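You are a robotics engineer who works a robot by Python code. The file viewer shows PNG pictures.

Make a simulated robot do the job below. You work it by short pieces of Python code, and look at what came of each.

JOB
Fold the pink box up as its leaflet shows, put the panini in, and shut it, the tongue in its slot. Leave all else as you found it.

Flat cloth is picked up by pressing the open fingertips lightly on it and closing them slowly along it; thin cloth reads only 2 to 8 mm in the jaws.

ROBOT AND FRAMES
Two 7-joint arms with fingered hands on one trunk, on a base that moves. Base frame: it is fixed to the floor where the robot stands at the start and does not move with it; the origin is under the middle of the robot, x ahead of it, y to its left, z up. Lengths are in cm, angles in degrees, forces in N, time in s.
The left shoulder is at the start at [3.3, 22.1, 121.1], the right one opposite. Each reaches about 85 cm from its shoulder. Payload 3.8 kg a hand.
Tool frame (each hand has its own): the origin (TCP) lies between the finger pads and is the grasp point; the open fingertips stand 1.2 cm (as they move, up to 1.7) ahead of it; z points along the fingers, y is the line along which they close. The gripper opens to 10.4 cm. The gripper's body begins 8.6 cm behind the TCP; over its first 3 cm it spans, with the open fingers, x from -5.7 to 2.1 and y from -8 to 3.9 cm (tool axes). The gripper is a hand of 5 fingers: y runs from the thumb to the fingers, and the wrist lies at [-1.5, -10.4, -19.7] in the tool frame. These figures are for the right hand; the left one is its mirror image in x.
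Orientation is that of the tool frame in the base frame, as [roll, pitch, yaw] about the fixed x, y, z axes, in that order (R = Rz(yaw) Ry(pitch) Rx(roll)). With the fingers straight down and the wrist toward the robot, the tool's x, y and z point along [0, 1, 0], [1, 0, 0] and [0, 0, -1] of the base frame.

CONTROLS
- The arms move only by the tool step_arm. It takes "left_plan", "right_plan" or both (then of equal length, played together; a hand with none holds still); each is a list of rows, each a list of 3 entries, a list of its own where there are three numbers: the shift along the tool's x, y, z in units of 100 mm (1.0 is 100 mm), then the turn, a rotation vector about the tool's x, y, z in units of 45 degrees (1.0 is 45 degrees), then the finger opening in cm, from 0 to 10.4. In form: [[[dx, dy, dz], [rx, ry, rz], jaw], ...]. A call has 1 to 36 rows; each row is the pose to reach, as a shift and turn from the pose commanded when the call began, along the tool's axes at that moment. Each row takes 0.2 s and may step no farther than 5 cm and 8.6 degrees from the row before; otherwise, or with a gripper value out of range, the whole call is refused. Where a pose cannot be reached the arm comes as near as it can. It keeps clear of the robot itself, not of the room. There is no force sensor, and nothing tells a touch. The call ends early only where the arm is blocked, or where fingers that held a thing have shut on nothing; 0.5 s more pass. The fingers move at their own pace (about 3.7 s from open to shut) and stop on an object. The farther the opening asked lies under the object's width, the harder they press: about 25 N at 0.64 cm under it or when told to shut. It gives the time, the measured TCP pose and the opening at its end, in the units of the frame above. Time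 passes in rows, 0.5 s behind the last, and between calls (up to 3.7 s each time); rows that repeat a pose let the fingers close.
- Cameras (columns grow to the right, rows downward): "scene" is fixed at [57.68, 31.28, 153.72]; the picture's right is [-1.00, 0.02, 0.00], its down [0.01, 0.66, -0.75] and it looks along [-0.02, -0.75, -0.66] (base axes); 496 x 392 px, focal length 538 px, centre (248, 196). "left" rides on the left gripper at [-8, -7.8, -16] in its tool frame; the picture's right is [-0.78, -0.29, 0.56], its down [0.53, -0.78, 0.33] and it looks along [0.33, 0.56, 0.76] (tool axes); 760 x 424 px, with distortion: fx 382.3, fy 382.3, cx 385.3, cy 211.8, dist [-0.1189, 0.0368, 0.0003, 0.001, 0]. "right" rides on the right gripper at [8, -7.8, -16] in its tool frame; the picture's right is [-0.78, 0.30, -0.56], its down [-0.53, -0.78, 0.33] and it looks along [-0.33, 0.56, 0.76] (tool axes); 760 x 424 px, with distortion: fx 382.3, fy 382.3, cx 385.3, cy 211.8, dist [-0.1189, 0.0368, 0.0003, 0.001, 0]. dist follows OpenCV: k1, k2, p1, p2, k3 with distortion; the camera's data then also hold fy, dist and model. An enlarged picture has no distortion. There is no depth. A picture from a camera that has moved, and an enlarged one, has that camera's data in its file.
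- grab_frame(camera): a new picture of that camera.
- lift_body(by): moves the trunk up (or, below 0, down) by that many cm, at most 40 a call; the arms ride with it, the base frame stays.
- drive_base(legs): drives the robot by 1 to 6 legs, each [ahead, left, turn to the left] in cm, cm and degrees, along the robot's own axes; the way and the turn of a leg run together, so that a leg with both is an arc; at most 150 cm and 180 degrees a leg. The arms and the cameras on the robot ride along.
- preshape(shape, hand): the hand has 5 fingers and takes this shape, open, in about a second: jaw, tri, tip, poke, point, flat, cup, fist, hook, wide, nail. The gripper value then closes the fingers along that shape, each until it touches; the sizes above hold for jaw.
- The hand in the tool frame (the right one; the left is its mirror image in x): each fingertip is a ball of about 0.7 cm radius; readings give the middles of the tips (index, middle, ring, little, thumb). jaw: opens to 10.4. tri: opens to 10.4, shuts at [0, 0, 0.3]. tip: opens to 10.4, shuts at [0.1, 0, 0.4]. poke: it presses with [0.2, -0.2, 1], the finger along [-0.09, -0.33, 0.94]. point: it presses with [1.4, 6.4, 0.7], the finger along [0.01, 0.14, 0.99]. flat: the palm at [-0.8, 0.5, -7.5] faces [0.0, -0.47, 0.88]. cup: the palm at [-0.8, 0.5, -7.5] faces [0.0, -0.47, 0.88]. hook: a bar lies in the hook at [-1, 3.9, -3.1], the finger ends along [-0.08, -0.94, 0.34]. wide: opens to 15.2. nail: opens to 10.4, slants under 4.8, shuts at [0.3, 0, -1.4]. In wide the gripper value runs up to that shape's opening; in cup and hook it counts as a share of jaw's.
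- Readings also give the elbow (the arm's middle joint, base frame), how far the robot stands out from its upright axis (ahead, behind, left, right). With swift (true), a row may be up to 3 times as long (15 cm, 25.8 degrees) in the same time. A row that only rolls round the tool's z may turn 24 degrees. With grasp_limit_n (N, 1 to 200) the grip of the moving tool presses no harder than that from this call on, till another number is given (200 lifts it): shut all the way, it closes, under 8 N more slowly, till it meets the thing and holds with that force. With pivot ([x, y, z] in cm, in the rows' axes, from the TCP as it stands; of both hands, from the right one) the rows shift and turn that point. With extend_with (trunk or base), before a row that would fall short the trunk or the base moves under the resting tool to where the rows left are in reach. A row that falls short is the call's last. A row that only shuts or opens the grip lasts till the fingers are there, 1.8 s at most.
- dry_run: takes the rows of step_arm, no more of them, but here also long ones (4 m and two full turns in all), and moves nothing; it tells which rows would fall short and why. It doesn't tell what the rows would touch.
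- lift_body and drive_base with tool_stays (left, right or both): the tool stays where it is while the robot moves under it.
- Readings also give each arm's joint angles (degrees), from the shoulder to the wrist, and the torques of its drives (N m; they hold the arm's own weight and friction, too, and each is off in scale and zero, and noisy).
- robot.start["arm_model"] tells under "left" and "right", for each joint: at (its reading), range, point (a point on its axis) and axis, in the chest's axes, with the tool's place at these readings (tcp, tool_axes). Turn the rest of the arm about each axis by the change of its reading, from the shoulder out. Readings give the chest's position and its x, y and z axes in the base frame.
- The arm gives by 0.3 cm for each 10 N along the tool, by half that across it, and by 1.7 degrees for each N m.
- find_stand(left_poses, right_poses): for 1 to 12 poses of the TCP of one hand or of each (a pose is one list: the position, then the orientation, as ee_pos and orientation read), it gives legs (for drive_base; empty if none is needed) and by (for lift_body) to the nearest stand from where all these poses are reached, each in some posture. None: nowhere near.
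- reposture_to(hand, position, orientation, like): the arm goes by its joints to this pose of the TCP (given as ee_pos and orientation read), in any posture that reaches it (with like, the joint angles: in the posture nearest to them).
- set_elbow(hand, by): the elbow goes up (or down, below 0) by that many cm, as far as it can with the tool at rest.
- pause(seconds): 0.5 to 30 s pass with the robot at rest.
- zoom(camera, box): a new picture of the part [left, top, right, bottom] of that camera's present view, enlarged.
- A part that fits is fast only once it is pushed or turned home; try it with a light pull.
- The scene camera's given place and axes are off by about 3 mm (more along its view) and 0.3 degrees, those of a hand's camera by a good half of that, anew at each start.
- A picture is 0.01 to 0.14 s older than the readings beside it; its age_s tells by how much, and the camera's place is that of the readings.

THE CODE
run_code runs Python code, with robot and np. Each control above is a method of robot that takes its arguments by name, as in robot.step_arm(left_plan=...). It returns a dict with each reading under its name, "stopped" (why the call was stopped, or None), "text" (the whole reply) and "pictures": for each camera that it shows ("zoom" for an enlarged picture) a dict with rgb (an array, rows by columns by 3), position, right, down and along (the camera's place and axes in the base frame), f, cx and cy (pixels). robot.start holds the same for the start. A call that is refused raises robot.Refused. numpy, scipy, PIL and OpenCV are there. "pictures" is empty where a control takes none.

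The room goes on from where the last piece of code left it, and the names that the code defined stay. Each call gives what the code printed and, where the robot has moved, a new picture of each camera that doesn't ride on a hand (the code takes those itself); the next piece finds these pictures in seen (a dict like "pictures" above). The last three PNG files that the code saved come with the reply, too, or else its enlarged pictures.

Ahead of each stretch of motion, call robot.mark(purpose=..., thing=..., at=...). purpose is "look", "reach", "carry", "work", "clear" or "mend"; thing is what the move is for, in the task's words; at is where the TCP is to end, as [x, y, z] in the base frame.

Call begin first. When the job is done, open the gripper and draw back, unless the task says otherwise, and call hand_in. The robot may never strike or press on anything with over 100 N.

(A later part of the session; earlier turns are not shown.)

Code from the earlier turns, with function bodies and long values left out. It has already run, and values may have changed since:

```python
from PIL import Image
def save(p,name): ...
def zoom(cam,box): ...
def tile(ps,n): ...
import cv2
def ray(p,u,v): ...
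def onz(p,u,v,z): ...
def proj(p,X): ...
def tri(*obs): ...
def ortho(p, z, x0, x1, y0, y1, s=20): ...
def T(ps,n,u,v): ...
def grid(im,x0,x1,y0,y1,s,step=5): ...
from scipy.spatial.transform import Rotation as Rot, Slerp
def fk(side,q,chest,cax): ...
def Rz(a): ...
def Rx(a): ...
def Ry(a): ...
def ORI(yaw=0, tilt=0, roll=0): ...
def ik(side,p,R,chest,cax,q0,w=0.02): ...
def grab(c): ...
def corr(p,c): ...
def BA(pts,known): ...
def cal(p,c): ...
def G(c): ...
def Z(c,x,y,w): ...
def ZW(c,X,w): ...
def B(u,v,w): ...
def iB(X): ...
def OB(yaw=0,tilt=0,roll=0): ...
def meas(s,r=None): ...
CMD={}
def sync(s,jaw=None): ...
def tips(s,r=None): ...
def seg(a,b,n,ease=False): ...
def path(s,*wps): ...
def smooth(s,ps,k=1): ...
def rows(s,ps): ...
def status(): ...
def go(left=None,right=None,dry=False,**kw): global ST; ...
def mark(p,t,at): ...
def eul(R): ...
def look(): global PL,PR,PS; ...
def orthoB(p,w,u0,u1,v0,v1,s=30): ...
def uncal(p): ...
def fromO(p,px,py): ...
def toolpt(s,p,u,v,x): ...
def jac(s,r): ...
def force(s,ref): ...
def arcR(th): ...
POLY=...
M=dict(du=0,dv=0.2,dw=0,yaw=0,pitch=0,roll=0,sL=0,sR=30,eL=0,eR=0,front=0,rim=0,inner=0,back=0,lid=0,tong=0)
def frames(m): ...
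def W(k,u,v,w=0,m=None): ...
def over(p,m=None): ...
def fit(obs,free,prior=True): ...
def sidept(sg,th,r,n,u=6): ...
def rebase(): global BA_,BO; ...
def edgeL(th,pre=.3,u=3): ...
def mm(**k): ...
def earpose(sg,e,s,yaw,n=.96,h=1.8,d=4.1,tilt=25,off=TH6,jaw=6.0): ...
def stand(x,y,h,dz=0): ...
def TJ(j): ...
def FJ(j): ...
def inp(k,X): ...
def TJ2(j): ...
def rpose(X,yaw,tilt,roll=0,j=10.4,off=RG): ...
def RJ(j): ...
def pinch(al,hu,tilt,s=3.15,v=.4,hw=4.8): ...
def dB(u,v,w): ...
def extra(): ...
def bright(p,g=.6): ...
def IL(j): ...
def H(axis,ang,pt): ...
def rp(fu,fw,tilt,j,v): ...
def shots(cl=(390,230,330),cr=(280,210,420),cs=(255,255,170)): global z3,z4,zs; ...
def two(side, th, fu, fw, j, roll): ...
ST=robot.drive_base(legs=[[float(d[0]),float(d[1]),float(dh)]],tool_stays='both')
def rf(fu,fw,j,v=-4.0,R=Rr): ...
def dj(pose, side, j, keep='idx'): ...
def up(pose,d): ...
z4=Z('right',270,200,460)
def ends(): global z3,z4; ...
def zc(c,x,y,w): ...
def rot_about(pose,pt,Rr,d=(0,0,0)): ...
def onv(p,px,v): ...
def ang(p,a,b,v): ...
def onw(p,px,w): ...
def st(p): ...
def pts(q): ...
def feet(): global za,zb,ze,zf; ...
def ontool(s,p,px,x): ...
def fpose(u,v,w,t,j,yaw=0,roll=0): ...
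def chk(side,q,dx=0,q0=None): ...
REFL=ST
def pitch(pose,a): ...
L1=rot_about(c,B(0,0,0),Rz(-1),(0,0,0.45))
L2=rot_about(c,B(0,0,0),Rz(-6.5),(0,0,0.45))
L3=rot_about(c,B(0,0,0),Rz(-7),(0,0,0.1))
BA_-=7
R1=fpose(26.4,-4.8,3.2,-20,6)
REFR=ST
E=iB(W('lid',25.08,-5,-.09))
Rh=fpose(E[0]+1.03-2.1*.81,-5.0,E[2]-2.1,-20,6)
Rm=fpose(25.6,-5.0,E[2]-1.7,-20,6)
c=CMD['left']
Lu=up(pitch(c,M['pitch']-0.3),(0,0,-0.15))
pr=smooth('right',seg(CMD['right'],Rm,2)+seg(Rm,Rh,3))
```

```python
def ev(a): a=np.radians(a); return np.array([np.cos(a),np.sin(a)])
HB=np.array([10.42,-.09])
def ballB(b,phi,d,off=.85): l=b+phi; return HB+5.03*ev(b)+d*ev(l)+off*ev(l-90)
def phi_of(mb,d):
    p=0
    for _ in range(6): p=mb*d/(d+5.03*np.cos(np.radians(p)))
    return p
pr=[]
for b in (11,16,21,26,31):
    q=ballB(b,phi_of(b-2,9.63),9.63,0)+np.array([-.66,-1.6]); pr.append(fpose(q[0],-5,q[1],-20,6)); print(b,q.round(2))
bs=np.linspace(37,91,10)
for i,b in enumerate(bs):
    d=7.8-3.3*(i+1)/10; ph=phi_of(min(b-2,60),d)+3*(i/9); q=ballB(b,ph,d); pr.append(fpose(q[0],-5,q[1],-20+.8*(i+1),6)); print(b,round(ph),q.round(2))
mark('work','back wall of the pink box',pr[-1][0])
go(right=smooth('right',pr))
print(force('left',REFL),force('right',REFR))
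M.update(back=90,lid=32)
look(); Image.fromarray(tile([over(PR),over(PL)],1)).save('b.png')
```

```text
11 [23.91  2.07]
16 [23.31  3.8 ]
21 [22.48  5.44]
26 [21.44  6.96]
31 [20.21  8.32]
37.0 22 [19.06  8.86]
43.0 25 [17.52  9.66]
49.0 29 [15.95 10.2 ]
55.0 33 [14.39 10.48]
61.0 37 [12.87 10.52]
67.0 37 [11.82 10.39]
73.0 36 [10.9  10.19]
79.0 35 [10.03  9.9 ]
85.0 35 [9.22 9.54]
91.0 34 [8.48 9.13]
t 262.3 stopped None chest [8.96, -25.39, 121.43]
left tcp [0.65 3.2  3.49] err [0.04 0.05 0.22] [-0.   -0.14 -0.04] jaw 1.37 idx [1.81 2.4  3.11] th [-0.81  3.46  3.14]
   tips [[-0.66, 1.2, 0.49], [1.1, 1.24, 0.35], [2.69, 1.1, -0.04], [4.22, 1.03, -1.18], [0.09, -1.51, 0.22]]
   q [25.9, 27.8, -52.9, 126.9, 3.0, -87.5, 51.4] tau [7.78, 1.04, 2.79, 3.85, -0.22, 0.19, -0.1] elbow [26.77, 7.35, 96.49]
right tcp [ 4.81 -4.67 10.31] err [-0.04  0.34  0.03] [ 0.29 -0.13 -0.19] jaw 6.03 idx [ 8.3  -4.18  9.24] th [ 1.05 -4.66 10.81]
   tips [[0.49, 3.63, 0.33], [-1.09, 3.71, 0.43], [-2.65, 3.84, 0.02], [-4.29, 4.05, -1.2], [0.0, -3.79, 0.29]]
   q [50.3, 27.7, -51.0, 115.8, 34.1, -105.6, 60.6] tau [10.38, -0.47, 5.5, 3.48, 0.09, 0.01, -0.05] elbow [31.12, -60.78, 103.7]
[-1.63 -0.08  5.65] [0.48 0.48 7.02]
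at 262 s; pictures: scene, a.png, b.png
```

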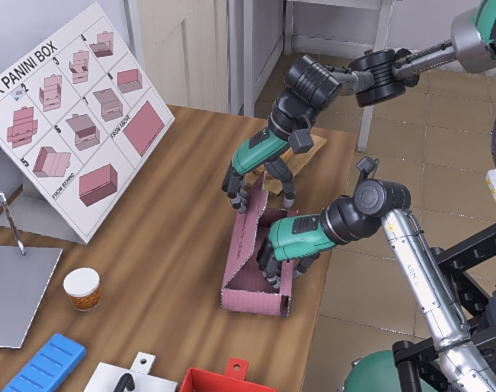

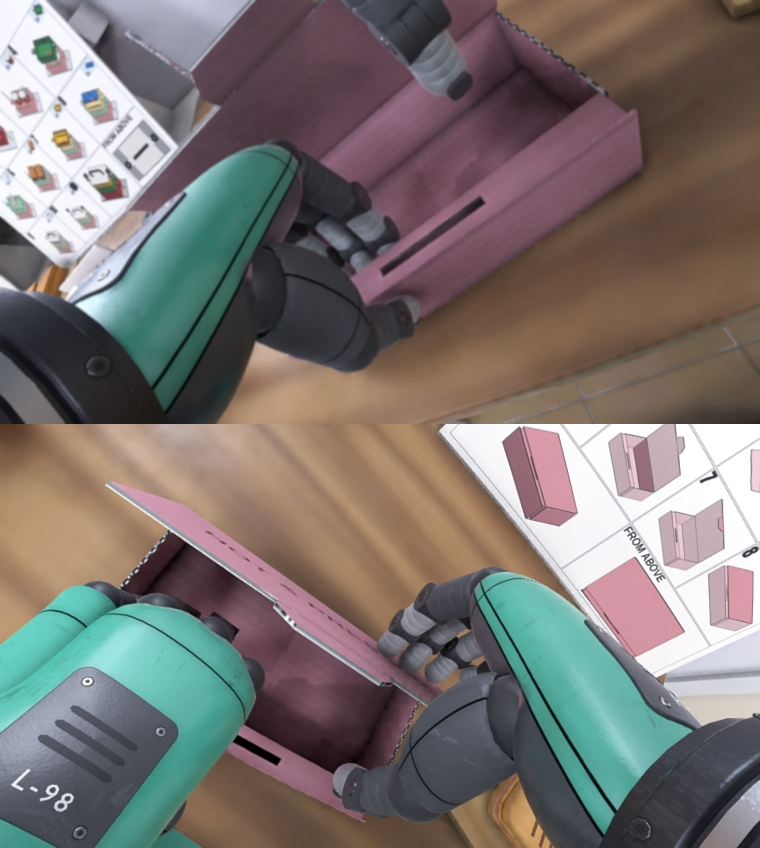

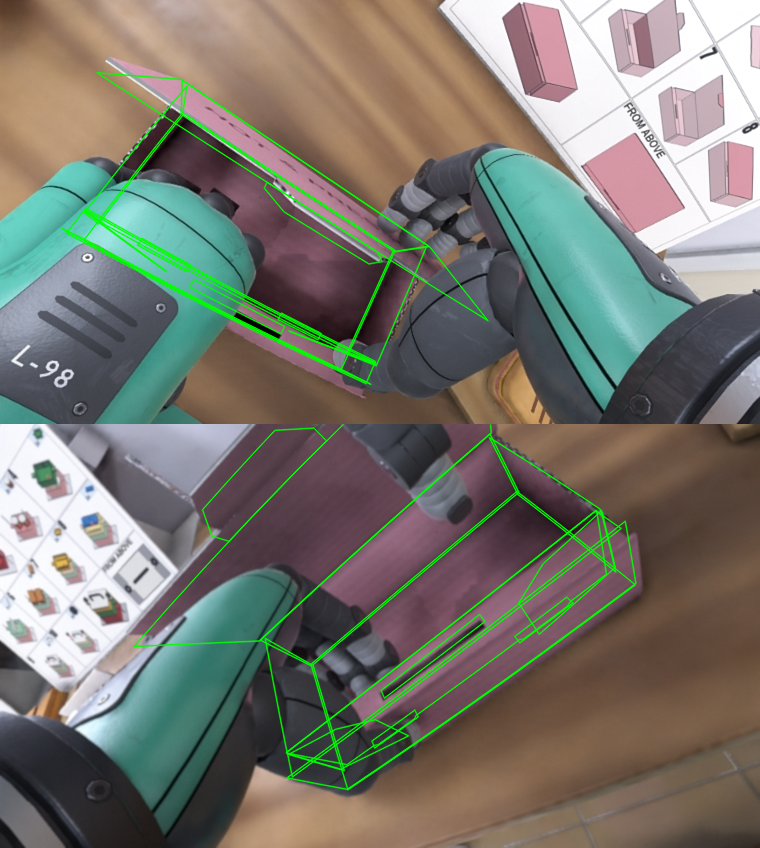

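```python
pr=[]
tab=[(85,4.9,-5,-12,5.6),(79,5.6,-4.8,-11,5.1),(73,6.6,-4.0,-10,4.6),(68,7.7,-2.6,-9,4.2),(63,8.8,-1.0,-8,4),(58,9.8,0.2,-6,4),(53,10.6,0.7,-4,4),(48,10.9,0.7,-2,4)]
for b,d,v,t,j in tab:
    ph=phi_of(b-34,d); q=ballB(b,ph,d); pr.append(fpose(q[0],v,q[1],t,j)); print(b,round(b+ph),q.round(2),iB(pr[-1][0]+pr[-1][1]@TJ(j)))
for th,t in [(45,0),(39,2),(33,4),(28,5),(24,6)]:
    q=HB+15.95*ev(th); pr.append(fpose(q[0],.7,q[1],t,4)); print(q)
mark('reach','tongue of the pink box',pr[-1][0])
go(right=smooth('right',pr))
print(force('left',REFL),force('right',REFR))
M.update(back=30,lid=0)
look(); Image.fromarray(tile([over(PR),over(PL)],1)).save('b.png')
zs=ZW('scene',B(23,0,6),110); Image.fromarray(tile([zs,over(zs)],2)).save('c.png')
```

```text
85 112 [9.85 9.79] [ 2.87 -5.   11.35]
79 104 [10.87 10.49] [ 4.36 -4.8  11.84]
73 96 [12.06 11.37] [ 6.01 -4.   12.52]
68 89 [13.27 12.26] [ 7.6  -2.6  13.24]
63 82 [14.8  12.98] [ 9.31 -1.   13.83]
58 74 [16.59 13.37] [11.08  0.2  14.03]
53 66 [18.54 13.26] [13.01  0.7  13.73]
48 58 [20.34 12.4 ] [14.8   0.7  12.67]
[21.7  11.19]
[22.82  9.95]
[23.8  8.6]
[24.5  7.4]
[24.99  6.4 ]
t 265.3 stopped None chest [8.98, -25.37, 121.4]
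left tcp [0.72 3.2  3.49] err [0.11 0.04 0.22] [ 0.04  0.06 -0.04] jaw 1.37 idx [1.87 2.4  3.11] th [-0.72  3.4   3.06]
   tips [[-0.66, 1.2, 0.49], [1.1, 1.24, 0.35], [2.69, 1.1, -0.04], [4.22, 1.03, -1.18], [0.03, -1.49, 0.31]]
   q [26.0, 27.7, -52.8, 126.7, 3.3, -87.5, 51.2] tau [7.59, 0.55, 3.03, 4.11, -0.18, 0.26, -0.12] elbow [26.9, 7.24, 96.46]
right tcp [22.17  0.94  6.27] err [-0.02  0.24 -0.22] [ 0.2  -0.02  0.21] jaw 4.0 idx [24.86  1.59  6.15] th [19.38  0.84  5.72]
   tips [[0.64, 2.66, 0.4], [-1.08, 2.69, 0.41], [-2.67, 2.79, 0.02], [-4.24, 2.83, -1.24], [-0.09, -2.84, 0.25]]
   q [59.1, 13.6, -59.4, 79.9, 16.7, -76.0, 56.2] tau [14.33, -0.82, 6.46, 4.83, -0.83, 0.59, 0.03] elbow [35.6, -53.45, 105.32]
[-1.26  0.12  5.03] [-2.86 -0.15  1.57]
at 265 s; pictures: scene, a.png, b.png, c.png
```

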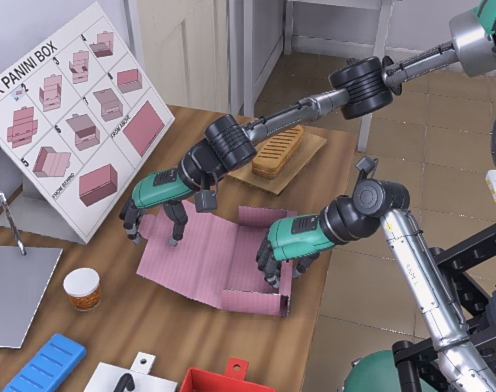

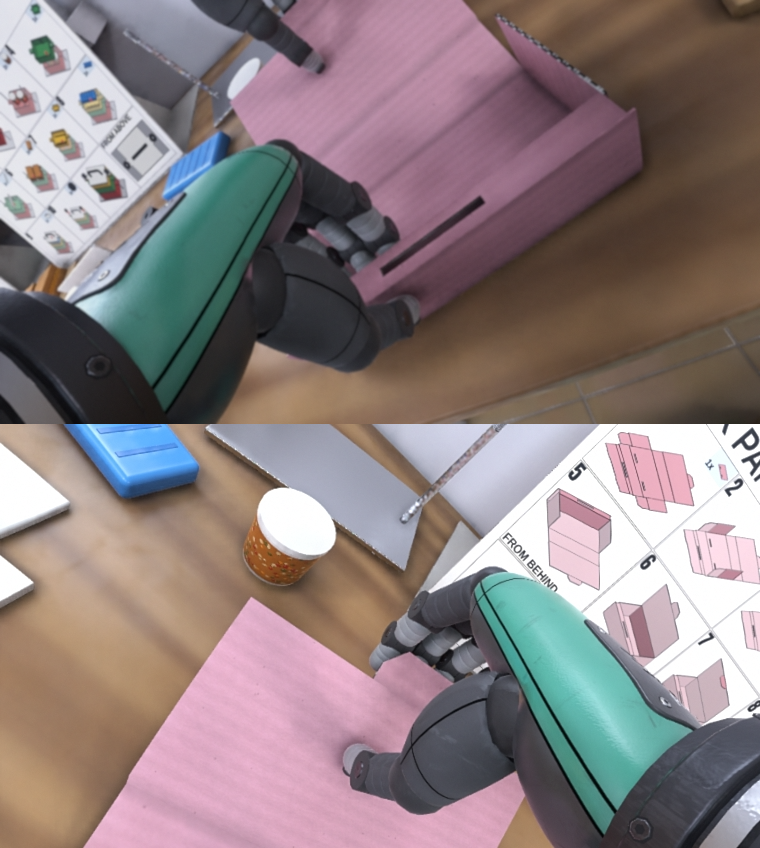

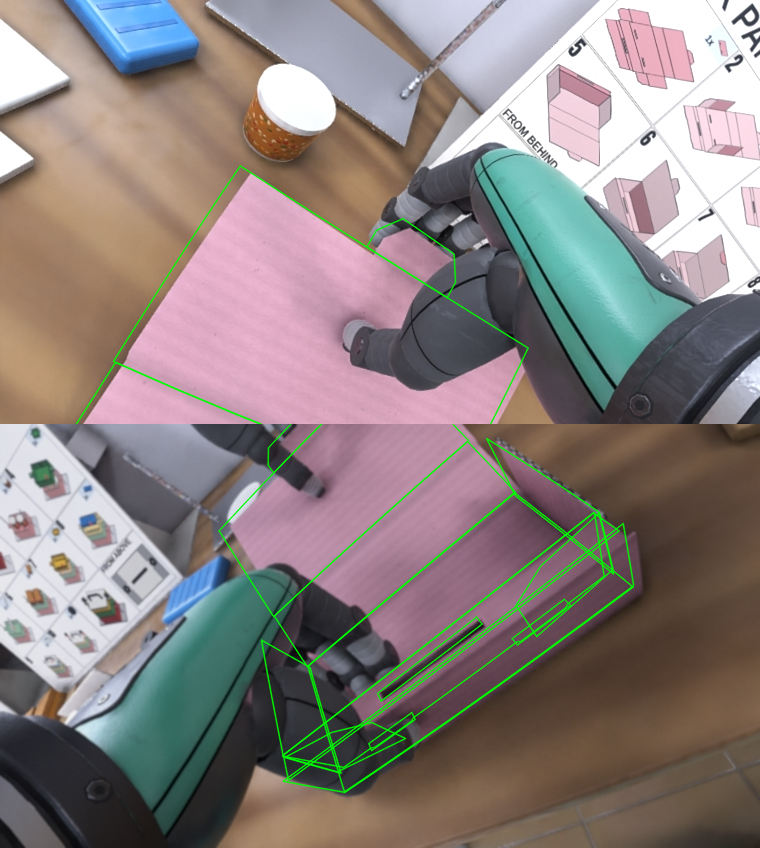

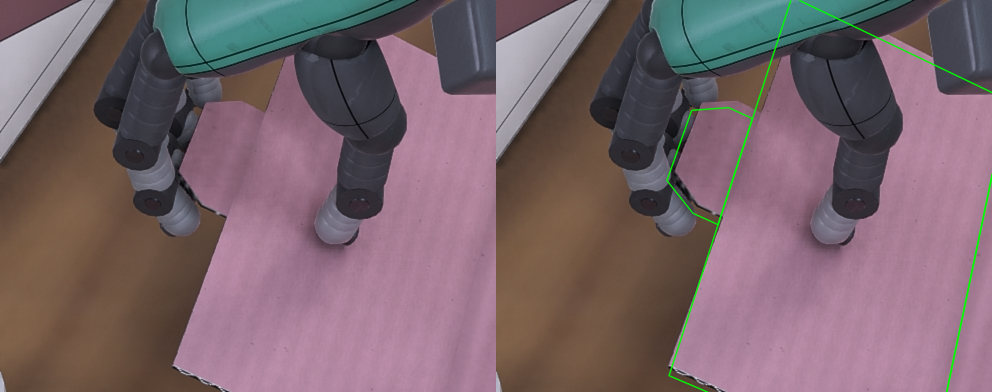

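```python
fit([('lid',(25.08,9.77),PR,(251,597-424)),('lid',(25.08,9.77),zs,(174,365)),('tong',(25.08,2.75),zs,(227,215)),('tong',(25.08,2.75),PR,(375,679-424)),('lid',(15.45,9.77),PR,(127,779-424)),
     ('front',(0,-9.72,-.18),PL,(642,170)),('front',(-4.85,-9.72,-.18),PL,(636,109)),('sR',(10.25,-14.53),PL,(496,17)),('sL',(10.25,14.53),PS,(223.5,290)),('sR',(10.25,-14.53),PS,(239.5,206))],['du','dv','yaw','back','lid','sR','sL'])
rebase()
def tf(th,f,v):
    d=np.array(f)-np.array(th); j=np.linalg.norm(d)-1.55; t=np.degrees(np.arctan2(d[1],d[0]))+np.degrees(.08/np.linalg.norm(d))
    return fpose(f[0],v,f[1],t,j)
pr=[]
for th,r in [(20,15.9),(16,15.85),(12.5,15.8),(9.5,15.7),(7,15.65),(5.2,15.6)]:
    q=HB+r*ev(th); pr.append(fpose(q[0],.75,q[1],6.5,4)); print(q,iB(pr[-1][0]+pr[-1][1]@TJ(4)))
mark('work','tongue of the pink box',pr[-1][0]); REFR=ST
go(right=pr)
print(force('left',REFL),force('right',REFR))
M.update(back=0,lid=0,tong=85)
def tshot(w=1):
    global zs,z4
    zs=ZW('scene',B(24,0,w),90); z4=Z('right',370,260,240); Image.fromarray(tile([zs,over(zs)],2)).save('c.png'); Image.fromarray(tile([z4,over(z4)],2)).save('b.png')
tshot()
```

```text
{'du': -0.22, 'dv': 0.09, 'yaw': -1.72, 'back': 22.94, 'lid': 9.53, 'sR': 89.41, 'sL': 90.21} res [0.07 0.04 0.1  0.08 0.17 0.08 0.07 0.15 0.22 0.13]
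[ 49.06 -28.87  85.18] -8.030723610919612
[25.36  5.35] [19.84  0.75  4.8 ]
[25.66  4.28] [20.13  0.75  3.73]
[25.85  3.33] [20.32  0.75  2.78]
[25.9  2.5] [20.38  0.75  1.95]
[25.95  1.82] [20.43  0.75  1.27]
[25.96  1.32] [20.43  0.75  0.78]
t 266.9 stopped None chest [8.99, -25.41, 121.39]
left tcp [0.82 3.12 3.5 ] err [0.07 0.03 0.23] [ 0.04  0.06 -0.14] jaw 1.37 idx [1.99 2.35 3.12] th [-0.64  3.28  3.07]
   tips [[-0.66, 1.2, 0.49], [1.1, 1.24, 0.35], [2.76, 1.19, 0.13], [4.22, 1.03, -1.18], [0.03, -1.49, 0.31]]
   q [25.9, 27.8, -52.8, 126.6, 3.3, -87.3, 51.2] tau [7.51, 1.44, 3.01, 4.26, -0.31, 0.49, 0.0] elbow [26.67, 7.21, 96.73]
right tcp [23.11  0.84  1.65] err [-0.05  0.1   0.26] [0.21 0.07 0.23] jaw 3.95 idx [25.87  1.49  1.63] th [20.43  0.94  1.04]
   tips [[0.64, 2.74, 0.33], [-1.09, 2.84, 0.4], [-2.67, 2.79, 0.02], [-4.24, 2.83, -1.24], [0.11, -2.73, 0.31]]
   q [56.7, 12.5, -61.7, 73.8, 13.3, -69.9, 59.3] tau [11.84, -1.23, 4.56, 3.83, -0.06, 0.27, -0.01] elbow [35.03, -52.99, 104.37]
[-2.53  0.67  5.48] [ 1.54 -0.77  4.33]
at 267 s; pictures: scene, c.png, b.png
```

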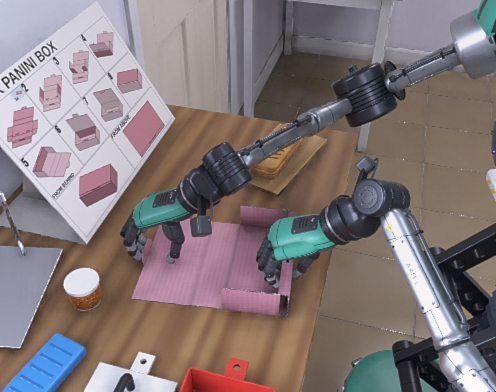

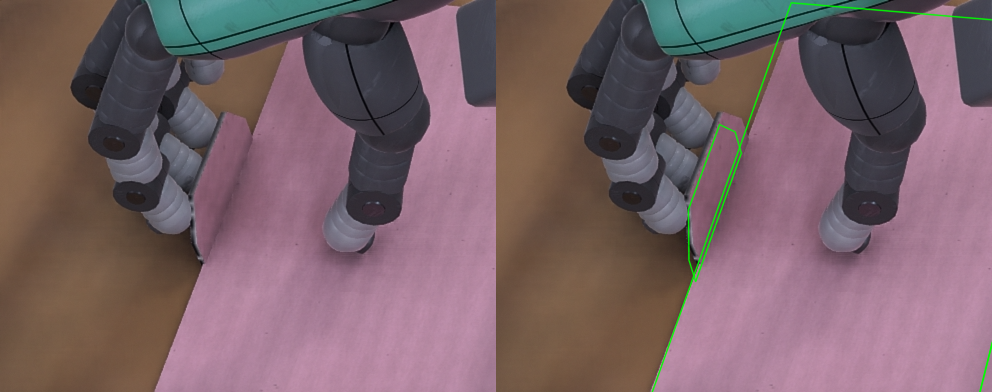

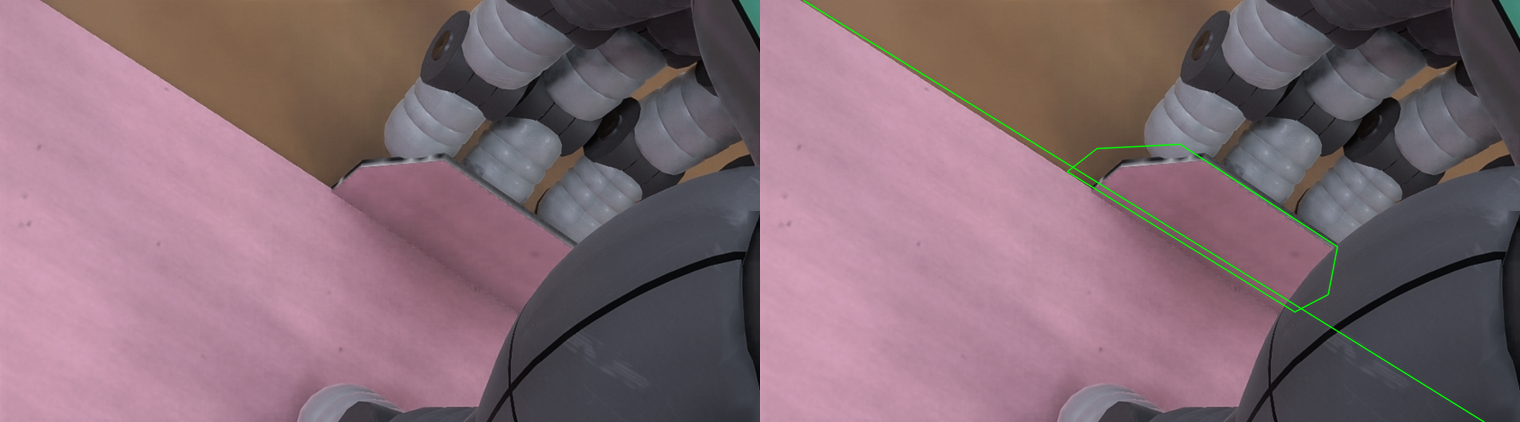

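```python
Rf=tf((20.4,0.72),(24.5,1.42),0.6); print(Rf[2])
mark('work','tongue of the pink box',Rf[0])
go(right=seg(CMD['right'],Rf,5))
print(force('left',REFL),force('right',REFR))
M.update(tong=135,yaw=-1.3)
tshot()
```

```text
2.609326868617086
t 268.4 stopped None chest [9.04, -25.39, 121.37]
left tcp [0.82 3.12 3.49] err [0.07 0.03 0.22] [ 0.04  0.06 -0.14] jaw 1.37 idx [1.99 2.35 3.11] th [-0.64  3.28  3.06]
   tips [[-0.66, 1.2, 0.49], [1.1, 1.24, 0.35], [2.76, 1.19, 0.13], [4.22, 1.03, -1.18], [0.03, -1.49, 0.31]]
   q [26.0, 27.8, -52.8, 126.7, 3.3, -87.4, 51.2] tau [8.39, 0.16, 3.49, 4.29, -0.34, 0.31, -0.09] elbow [26.67, 7.21, 96.73]
right tcp [22.27  0.82  1.46] err [-0.11  0.24  0.05] [-0.23 -0.18  0.23] jaw 2.68 idx [24.41  1.46  1.6 ] th [21.26  0.96  1.11]
   tips [[0.63, 2.13, 0.27], [-1.03, 2.09, 0.31], [-2.72, 1.83, 0.02], [-4.3, 2.26, -1.14], [0.15, -1.06, 0.15]]
   q [54.2, 15.0, -63.1, 79.2, 7.6, -69.4, 63.3] tau [13.49, -1.73, 5.96, 4.55, -0.66, 0.31, -0.03] elbow [34.49, -54.3, 103.55]
[-1.63 -0.11  3.87] [1.73 0.39 0.37]
at 268 s; pictures: scene, c.png, b.png
```

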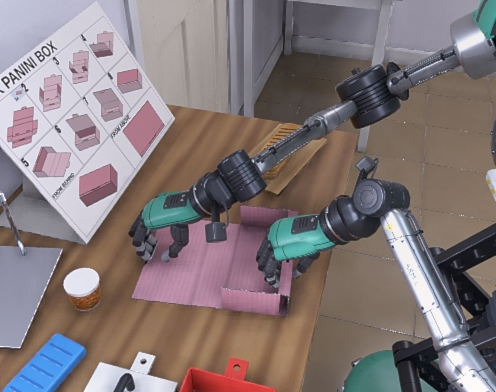

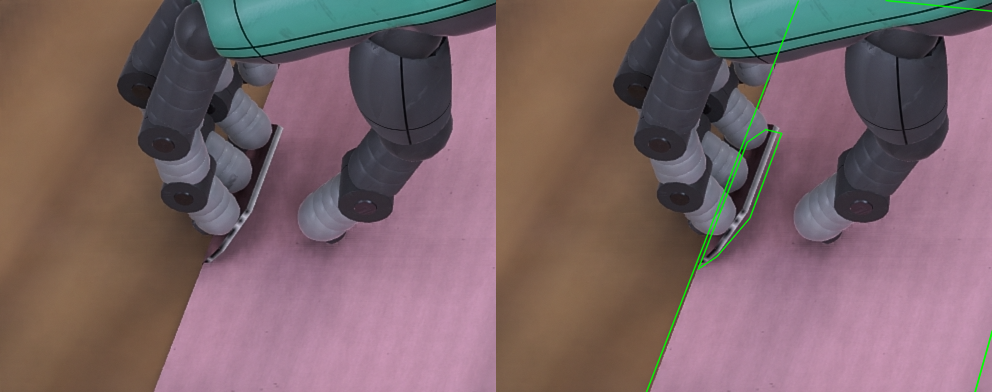

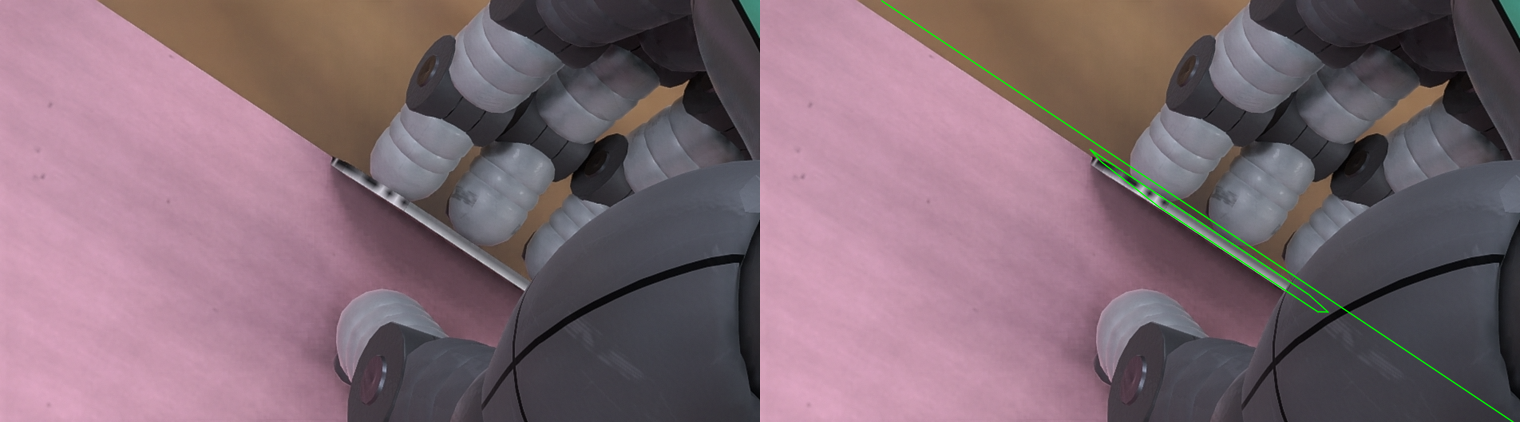

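```python
c=CMD['right']
Rg=rot_about(c,B(21.2,0,0.8),Rot.from_rotvec(np.radians(4)*dB(0,1,0)).as_matrix(),(-0.15,0,-0.25))
mark('work','tongue of the pink box',Rg[0])
go(right=seg(c,Rg,3))
print(force('left',REFL),force('right',REFR))
M.update(tong=140,du=-.3)
tshot()
```

```text
t: 269.8
left_ee_pos: [50.08, -25.93, 88.63]
left_orientation: [175.6, 0.9, 76.7]
left_gripper_width: 1.22
left_shape: jaw
left_fingertips: [[-0.66, 1.2, 0.49], [1.1, 1.24, 0.35], [2.79, 1.1, 0.01], [4.47, 1.05, -1.23], [-0.06, -1.5, 0.31]]
left_joint angles: [26.0, 27.8, -52.7, 126.8, 3.7, -87.5, 51.0]
left_joint torques: [7.73, 0.54, 3.42, 4.48, -0.46, 0.59, 0.03]
left_elbow: [26.67, 7.21, 96.73]
right_ee_pos: [71.21, -31.16, 86.8]
right_orientation: [172.9, -0.1, 82.3]
right_gripper_width: 2.53
right_shape: jaw
right_fingertips: [[0.46, 1.98, 0.38], [-1.08, 2.05, 0.41], [-2.68, 2.13, -0.03], [-4.3, 2.26, -1.14], [-0.15, -2.32, 0.33]]
right_joint angles: [55.4, 13.9, -61.7, 77.1, 11.9, -70.9, 60.2]
right_joint torques: [11.73, -1.66, 4.6, 3.73, 0.03, -0.17, -0.16]
right_elbow: [34.57, -53.69, 103.82]
right joints allow a turn about the tool's z of: [70.0, -100.0]
trunk travel left (down, up): [-28.6, 17.1]
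robot x, y, heading: [9.68, -25.4, -4.0]
stands out: [67.1, 38.1, 40.3, 35.9]
chest position: [9.04, -25.39, 121.37]
chest axes: [[0.9946, -0.0678, -0.078], [0.068, 0.9977, -0.0001], [0.0778, -0.0052, 0.997]]
stopped in row 3 (right hand): the held thing left the tool; the commanded pose is now the measured one
t 269.8 stopped stopped in row 3 (right hand): the held thing left the tool; the commanded pose is now the measured one chest [9.04, -25.39, 121.37]
left tcp [0.6  3.05 3.45] err [-0.15 -0.01  0.18] [-0.08  0.4  -0.34] jaw 1.22 idx [1.77 2.28 3.06] th [-0.87  3.12  3.03]
   tips [[-0.66, 1.2, 0.49], [1.1, 1.24, 0.35], [2.79, 1.1, 0.01], [4.47, 1.05, -1.23], [-0.06, -1.5, 0.31]]
   q [26.0, 27.8, -52.7, 126.8, 3.7, -87.5, 51.0] tau [7.73, 0.54, 3.42, 4.48, -0.46, 0.59, 0.03] elbow [26.67, 7.21, 96.73]
right tcp [22.26  0.83  1.62] err [-0.01  0.23  0.55] [ 0.06 -0.32  0.33] jaw 2.53 idx [24.27  1.3   1.49] th [20.    0.67  1.01]
   tips [[0.46, 1.98, 0.38], [-1.08, 2.05, 0.41], [-2.68, 2.13, -0.03], [-4.3, 2.26, -1.14], [-0.15, -2.32, 0.33]]
   q [55.4, 13.9, -61.7, 77.1, 11.9, -70.9, 60.2] tau [11.73, -1.66, 4.6, 3.73, 0.03, -0.17, -0.16] elbow [34.57, -53.69, 103.82]
[-2.87  0.89  4.52] [4.4  0.86 2.89]
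at 270 s; pictures: scene, c.png, b.png
```

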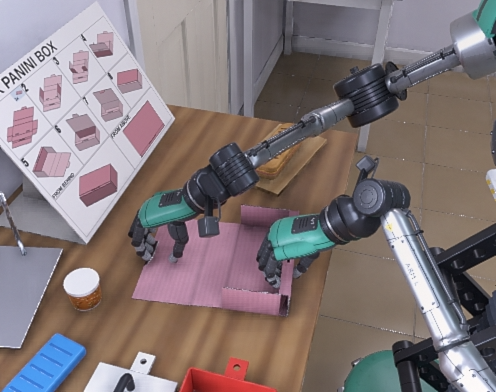

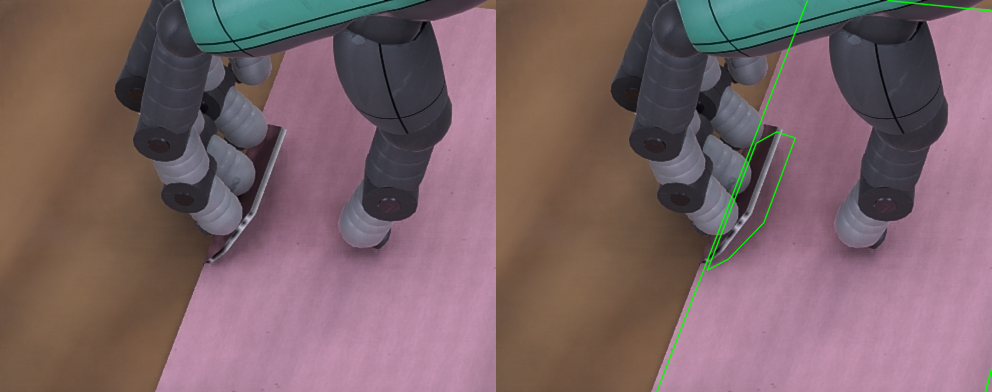

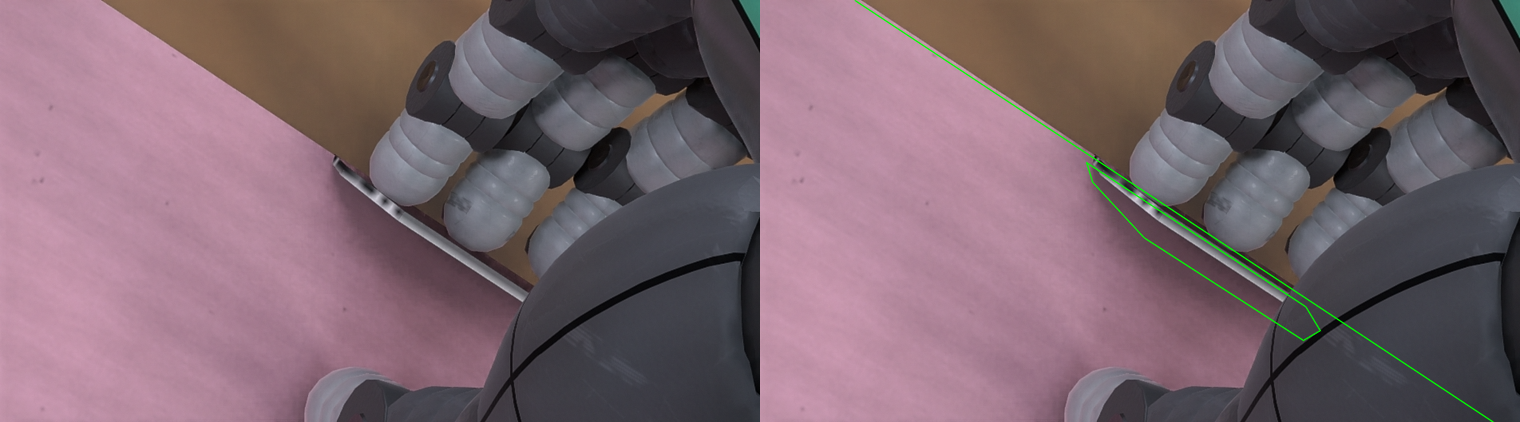

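```python
jr=CMD['right'][2]; sync('right'); CMD['right']=(*CMD['right'][:2],jr)
c=CMD['right']; Rg=up(c,(-0.15,0,-0.35))
mark('work','tongue of the pink box',Rg[0])
go(right=seg(c,Rg,2))
print(force('left',REFL),force('right',REFR))
ST=robot.pause(seconds=4)
tshot()
```

```text
t 270.8 stopped None chest [8.96, -25.4, 121.38]
left tcp [0.57 3.06 3.46] err [-0.18 -0.    0.19] [-0.11  0.3  -0.34] jaw 1.21 idx [1.74 2.28 3.08] th [-0.9   3.13  3.03]
   tips [[-0.66, 1.2, 0.49], [1.1, 1.24, 0.35], [2.79, 1.1, 0.01], [4.47, 1.05, -1.23], [-0.06, -1.5, 0.31]]
   q [26.0, 27.8, -52.7, 126.7, 3.7, -87.4, 51.0] tau [8.49, 0.19, 3.78, 5.49, -0.34, 0.44, -0.03] elbow [26.67, 7.21, 96.73]
right tcp [22.31  0.79  1.54] err [ 0.2  -0.07  0.27] [0.01 0.1  0.  ] jaw 2.88 idx [24.33  1.33  1.37] th [20.04  0.8   1.01]
   tips [[0.53, 1.98, 0.42], [-1.12, 1.96, 0.38], [-2.68, 2.13, -0.03], [-4.3, 2.26, -1.14], [0.03, -2.32, 0.25]]
   q [55.3, 13.9, -61.7, 77.0, 12.0, -70.7, 60.1] tau [9.38, -0.03, 4.1, 2.55, 0.0, -0.08, -0.11] elbow [34.48, -53.74, 103.91]
[-0.29 -0.1   1.36] [0.69 0.23 7.93]
at 275 s; pictures: scene, c.png, b.png
```

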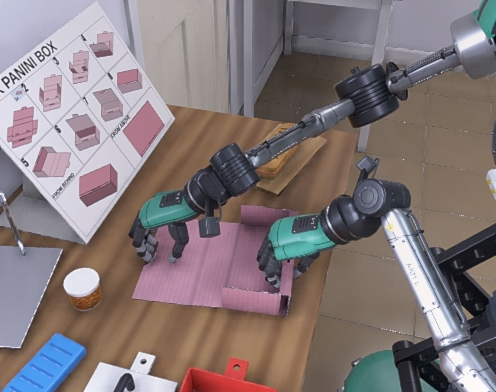

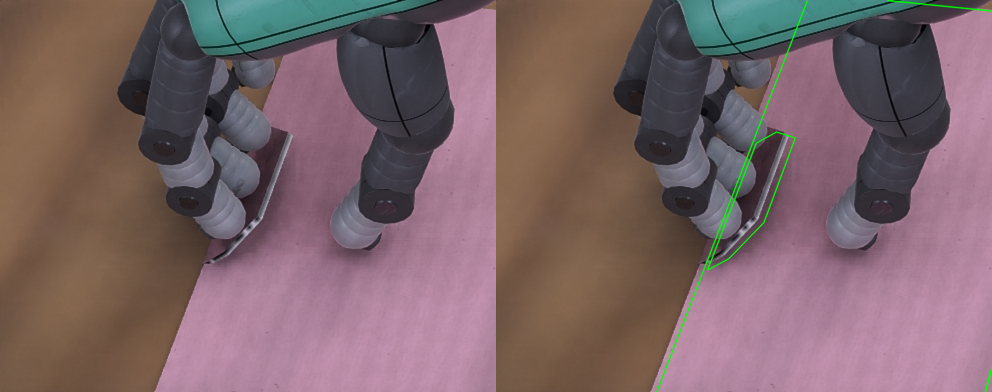

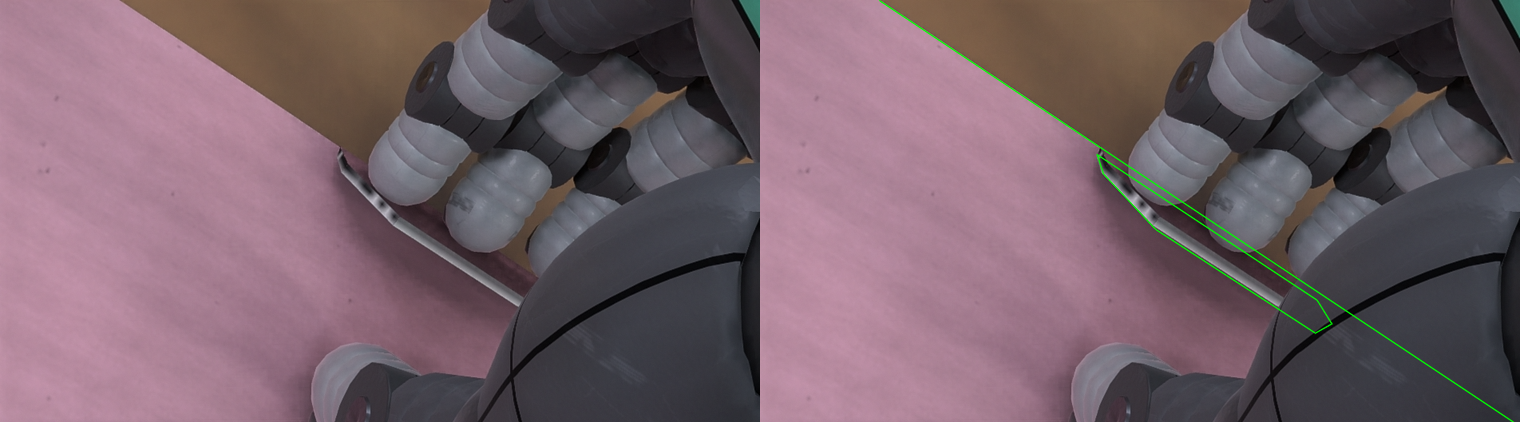

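```python
rebase(); sync('left',0.8)
def tpose(u,v,w,t,j,yaw=0):
    R=OB(yaw,t); return (B(u,v,w)-R@TJ(j),R,j)
c=CMD['right']; th=iB(c[0]+c[1]@TJ(c[2])); print(th)
R1=tpose(th[0],th[1],0.9,9,5.2)
pr=seg(c,R1,5)
r=th[0]-10.42
for a in (12,21,31,41): q=HB+r*ev(a); pr.append(tpose(q[0],th[1],q[1],9,5.4))
R2=tpose(q[0]-1.5,th[1]-1.5,12,7,6)
Pup=(np.array([49.3,-59.9,96.0])+ORI(-28)[:,0]*0.7,ORI(-28),9.5)
pr+=seg(pr[-1],R2,3)+seg(R2,Pup,12,True)
pr=smooth('right',pr)
c=CMD['left']; Lo=(c[0],c[1],3.6); L1=up((c[0],c[1],4.5),(0,0.3,4.0))
La=fpose(0.15,5.7,6.8,22,6)
pl=[c]*8+seg(c,Lo,4)+seg(Lo,L1,3)+seg(L1,La,8,True)
for a in pl[14:]: print(iB(a[0]+a[1]@TJ(a[2])).round(1),iB(a[0]+a[1]@IL(a[2])).round(1))
go(left=pl,right=pr,dry=True)
```

```text
[ 48.76 -28.83  85.18] -9.330723610919613
[20.33  1.28  0.71]
[-2.2  3.6  6.9] [3.8 2.6 7.4]
[-2.6  3.8  6.7] [3.5 2.8 7.3]
[-3.2  4.   6.4] [3.1 3.1 7.2]
[-3.9  4.3  6. ] [2.6 3.4 7.1]
[-4.6  4.6  5.5] [2.  3.8 7. ]
[-5.3  5.   5.1] [1.4 4.2 7. ]
[-6.   5.3  4.7] [0.9 4.6 6.9]
[-6.5  5.5  4.3] [0.5 4.9 6.8]
[-6.9  5.7  4. ] [0.1 5.1 6.8]
every row is in reach
left fingertips at the last pose, as now bent (base frame): [[47.6, -23.5, 91.0], [47.9, -21.8, 91.1], [47.9, -20.1, 91.3], [47.6, -18.5, 92.4], [45.2, -22.5, 90.1]]
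right fingertips at the last pose, as now bent (base frame): [[51.6, -59.6, 95.4], [50.8, -61.1, 95.4], [50.1, -62.6, 95.8], [49.5, -64.0, 97.0], [47.8, -58.3, 95.5]]
at 275 s; pictures: scene
```

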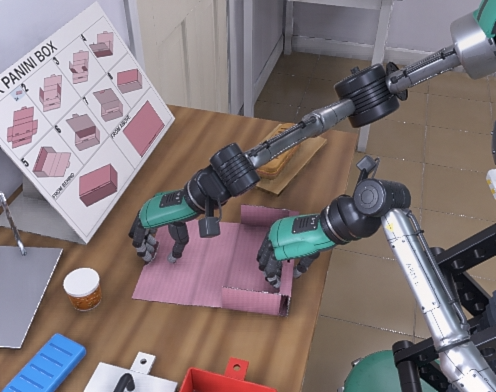

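```python
_go=go
def go(left=None,right=None,dry=False,**kw):
    _go(left=left,right=right,dry=dry,**kw)
    if not dry and ST['stopped']:
        sync('left'); sync('right'); raise RuntimeError('stopped')
mark('clear','lid of the pink box',pr[11][0])
go(left=pl[:12],right=pr[:12])
zt=G('right')
mark('reach','panini',Pup[0])
go(left=pl[12:],right=pr[12:])
REFL=ST; REFR=ST
M.update(back=30,lid=0,tong=85)
look(); Image.fromarray(tile([zt,over(zt),over(PL)],2)).save('b.png')
zs=ZW('scene',B(13,0,3),200); zp=ZW('scene',np.array([49.3,-59.9,88]),110); Image.fromarray(tile([zs,over(zs),zp],3)).save('c.png')
```

```text
t 277.8 stopped None chest [9.12, -25.33, 121.41]
left tcp [0.97 3.07 3.4 ] err [ 0.17 -0.03 -0.07] [ 0.1  -0.02  0.2 ] jaw 3.57 idx [3.52 2.35 3.15] th [-1.73  3.21  2.84]
   tips [[-0.54, 2.57, 0.46], [1.1, 2.53, 0.27], [2.75, 2.56, 0.08], [4.17, 2.67, -1.22], [-0.03, -2.74, 0.34]]
   q [25.9, 27.8, -52.8, 126.8, 3.3, -87.4, 51.1] tau [8.83, -0.09, 3.76, 6.0, -0.31, 0.63, -0.06] elbow [26.67, 7.21, 96.73]
right tcp [20.03 -0.48 12.05] err [-0.01  0.   -0.23] [ 0.06 -0.14 -0.03] jaw 5.94 idx [23.76  0.07 12.14] th [16.28 -0.41 11.21]
   tips [[0.57, 3.7, 0.38], [-1.12, 3.68, 0.37], [-2.82, 3.69, -0.02], [-4.19, 4.0, -1.24], [0.05, -3.83, 0.36]]
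   q [59.5, 18.5, -56.2, 93.1, 17.1, -87.3, 58.2] tau [14.29, -1.17, 6.7, 4.08, -0.74, 0.39, -0.04] elbow [35.33, -56.34, 106.05]
t 280.6 stopped None chest [9.07, -25.34, 121.42]
left tcp [-3.38  6.01  5.72] err [ 0.14  0.29 -0.03] [ 0.2  -0.03  0.03] jaw 5.93 idx [0.23 5.45 6.78] th [-6.78  6.04  3.98]
   tips [[-0.56, 3.74, 0.37], [1.14, 3.67, 0.4], [2.78, 3.83, -0.04], [4.3, 4.03, -1.27], [0.03, -3.81, 0.34]]
   q [14.8, 39.5, -59.6, 141.0, -24.0, -81.8, 63.2] tau [6.3, 0.84, 3.19, 6.2, -0.62, 0.44, -0.12] elbow [21.43, 12.61, 97.56]
right tcp [  5.68 -29.71  10.75] err [-0.08  0.21 -0.07] [-0.19 -0.35 -0.1 ] jaw 9.39 idx [ 11.01 -30.93  10.45] th [  0.49 -28.01  10.4 ]
   tips [[0.56, 5.43, 0.34], [-1.12, 5.42, 0.37], [-2.82, 5.55, -0.05], [-4.19, 5.42, -1.71], [-0.06, -5.47, 0.31]]
   q [23.6, 80.4, -28.3, 134.7, 41.1, -79.7, 76.1] tau [7.08, 7.53, 7.58, 1.15, -0.73, 0.12, -0.07] elbow [14.0, -76.26, 116.01]
at 281 s; pictures: scene, a.png, b.png, c.png
```

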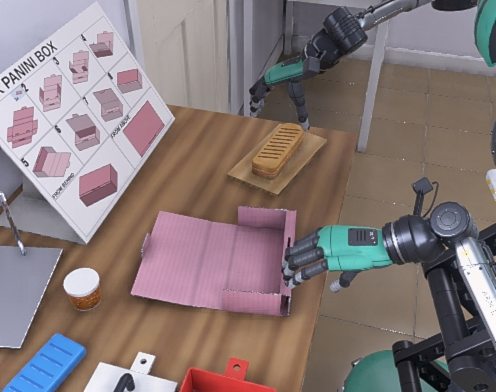

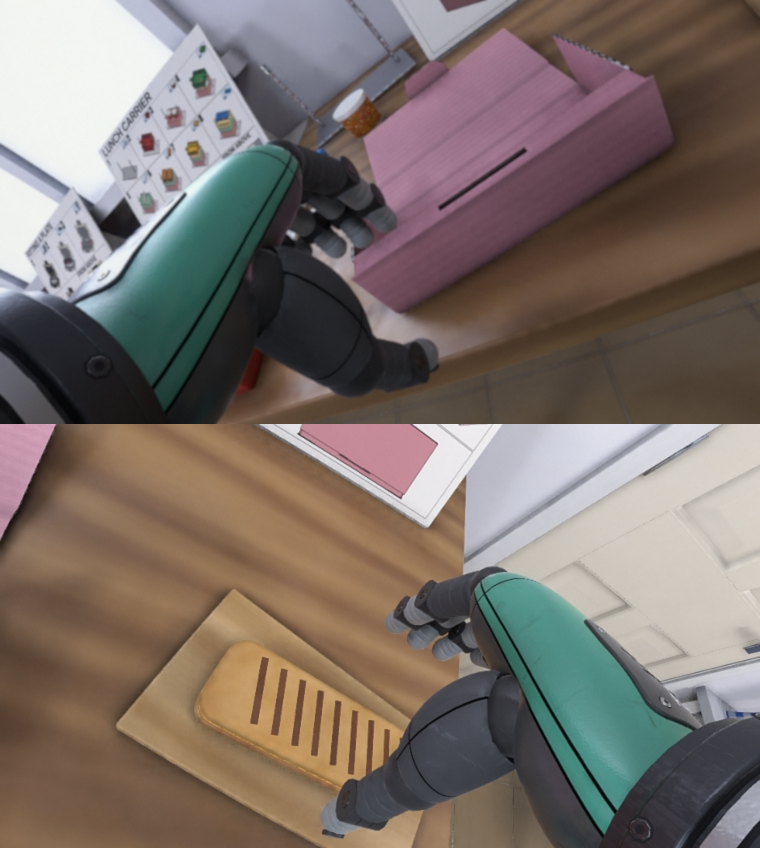

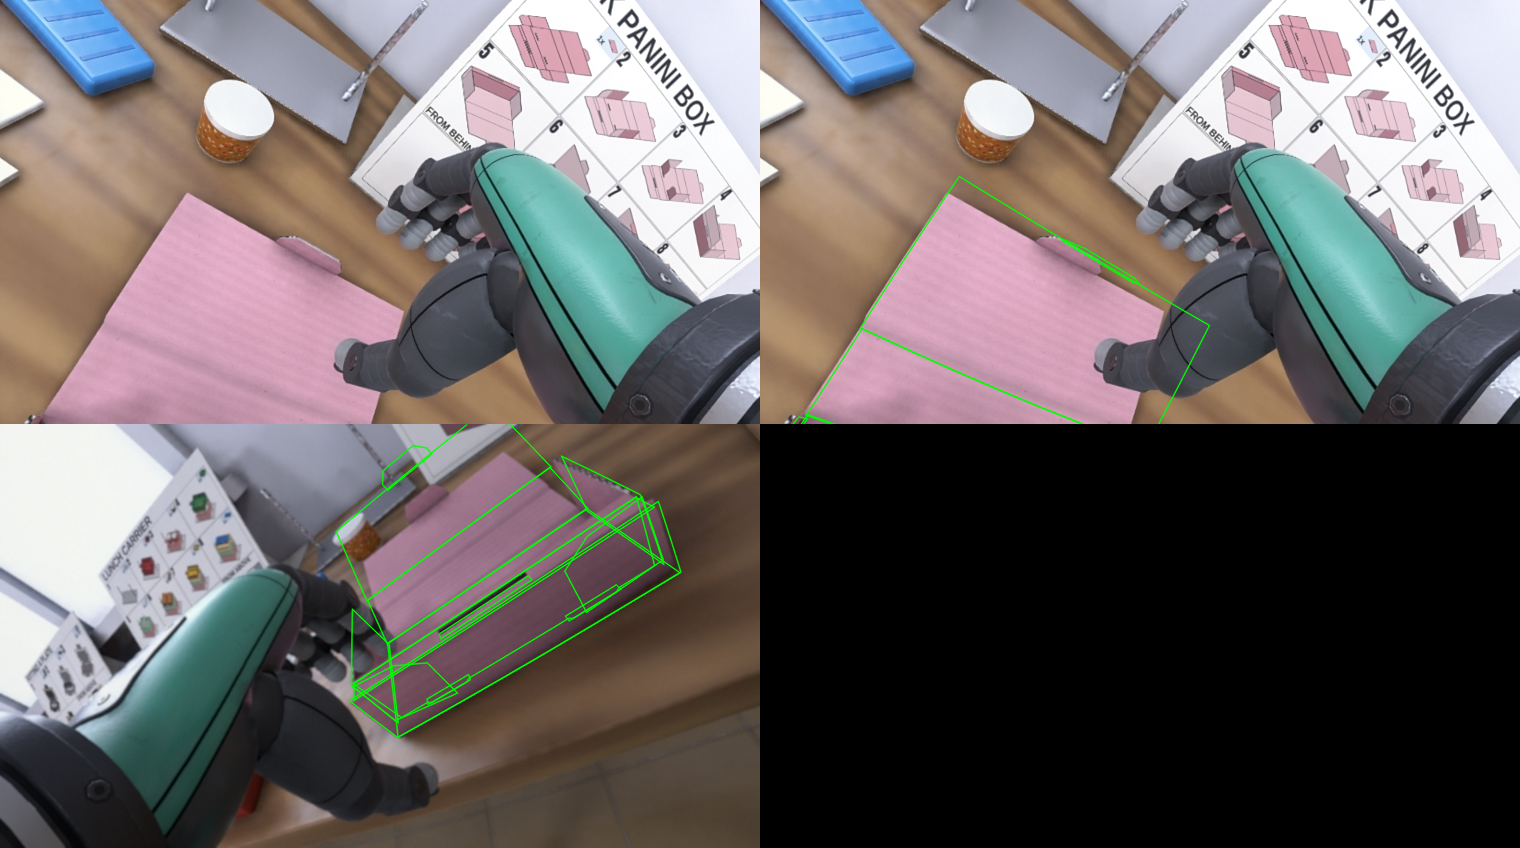

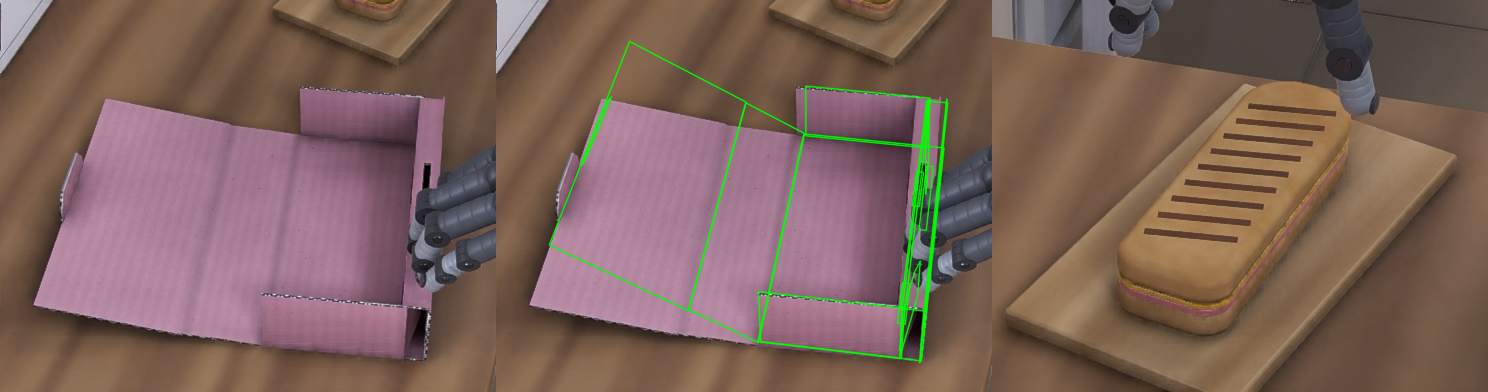

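```python
print(POLY['tong'])
M.update(back=8,lid=5,tong=90)
fit([('lid',(25.08,9.77),zs,(34,304)),('lid',(25.08,-9.77),zs,(106,99)),('lid',(25.08,9.77),zt,(188,193)),('lid',(25.08,-9.77),zt,(404,311)),('lid',(25.08,-9.77),PL,(504,28)),('lid',(15.45,-9.77),zs,(232,124)),('lid',(15.45,9.77),zs,(183,334)),
     ('front',(0,-9.72,-.18),PL,(675,143)),('front',(-4.85,-9.72,-.18),PL,(652,75)),('front',(0,9.72,-.18),PL,(400,312)),('sR',(10.25,-14.53),PL,(554,36)),('sL',(10.25,14.53),zs,(263,294)),('sR',(10.25,-14.53),zs,(300,88))],['du','dv','yaw','back','lid','sR','sL','pitch'])
rebase()
zq=ZW('right',np.array([49.9,-58.5,88]),330)
# panini outline check
def pan_over(p,c,hd,Lh,Wh,z0,z1):
    im=p['rgb'].astype(np.uint8).copy(); Rr=Rz(hd)
    for z in (z0,z1):
        P=np.array([np.array([c[0],c[1],z])+Rr@[a*Wh,b*Lh,0] for a,b in [(1,1),(1,-1),(-1,-1),(-1,1),(1,1)]])
        cv2.polylines(im,[((proj(p,P)-.5)*16).astype(np.int32)],False,(0,255,0),1,cv2.LINE_AA,4)
    return im
Image.fromarray(tile([zq,pan_over(zq,(49.3,-59.9),-28,8.4,3,85.9,87.6)],2)).save('b.png')
Image.fromarray(tile([over(zs),pan_over(zp,(49.3,-59.9),-28,8.4,3,85.9,87.6)],2)).save('c.png')
```

```text
[(25.08, 2.75), (26.05, 2.75), (27.3, 1.83), (27.3, -1.83), (26.05, -2.75), (25.08, -2.75)]
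{'du': 0.33, 'dv': -0.12, 'yaw': 1.72, 'back': 6.38, 'lid': 3.36, 'sR': 91.09, 'sL': 91.24, 'pitch': 0.49} res [0.1  0.01 0.12 0.07 0.11 0.09 0.04 0.13 0.14 0.16 0.11 0.13 0.09]
[ 49.06 -29.    85.18] -7.610395100121926
at 281 s; pictures: b.png, c.png
```

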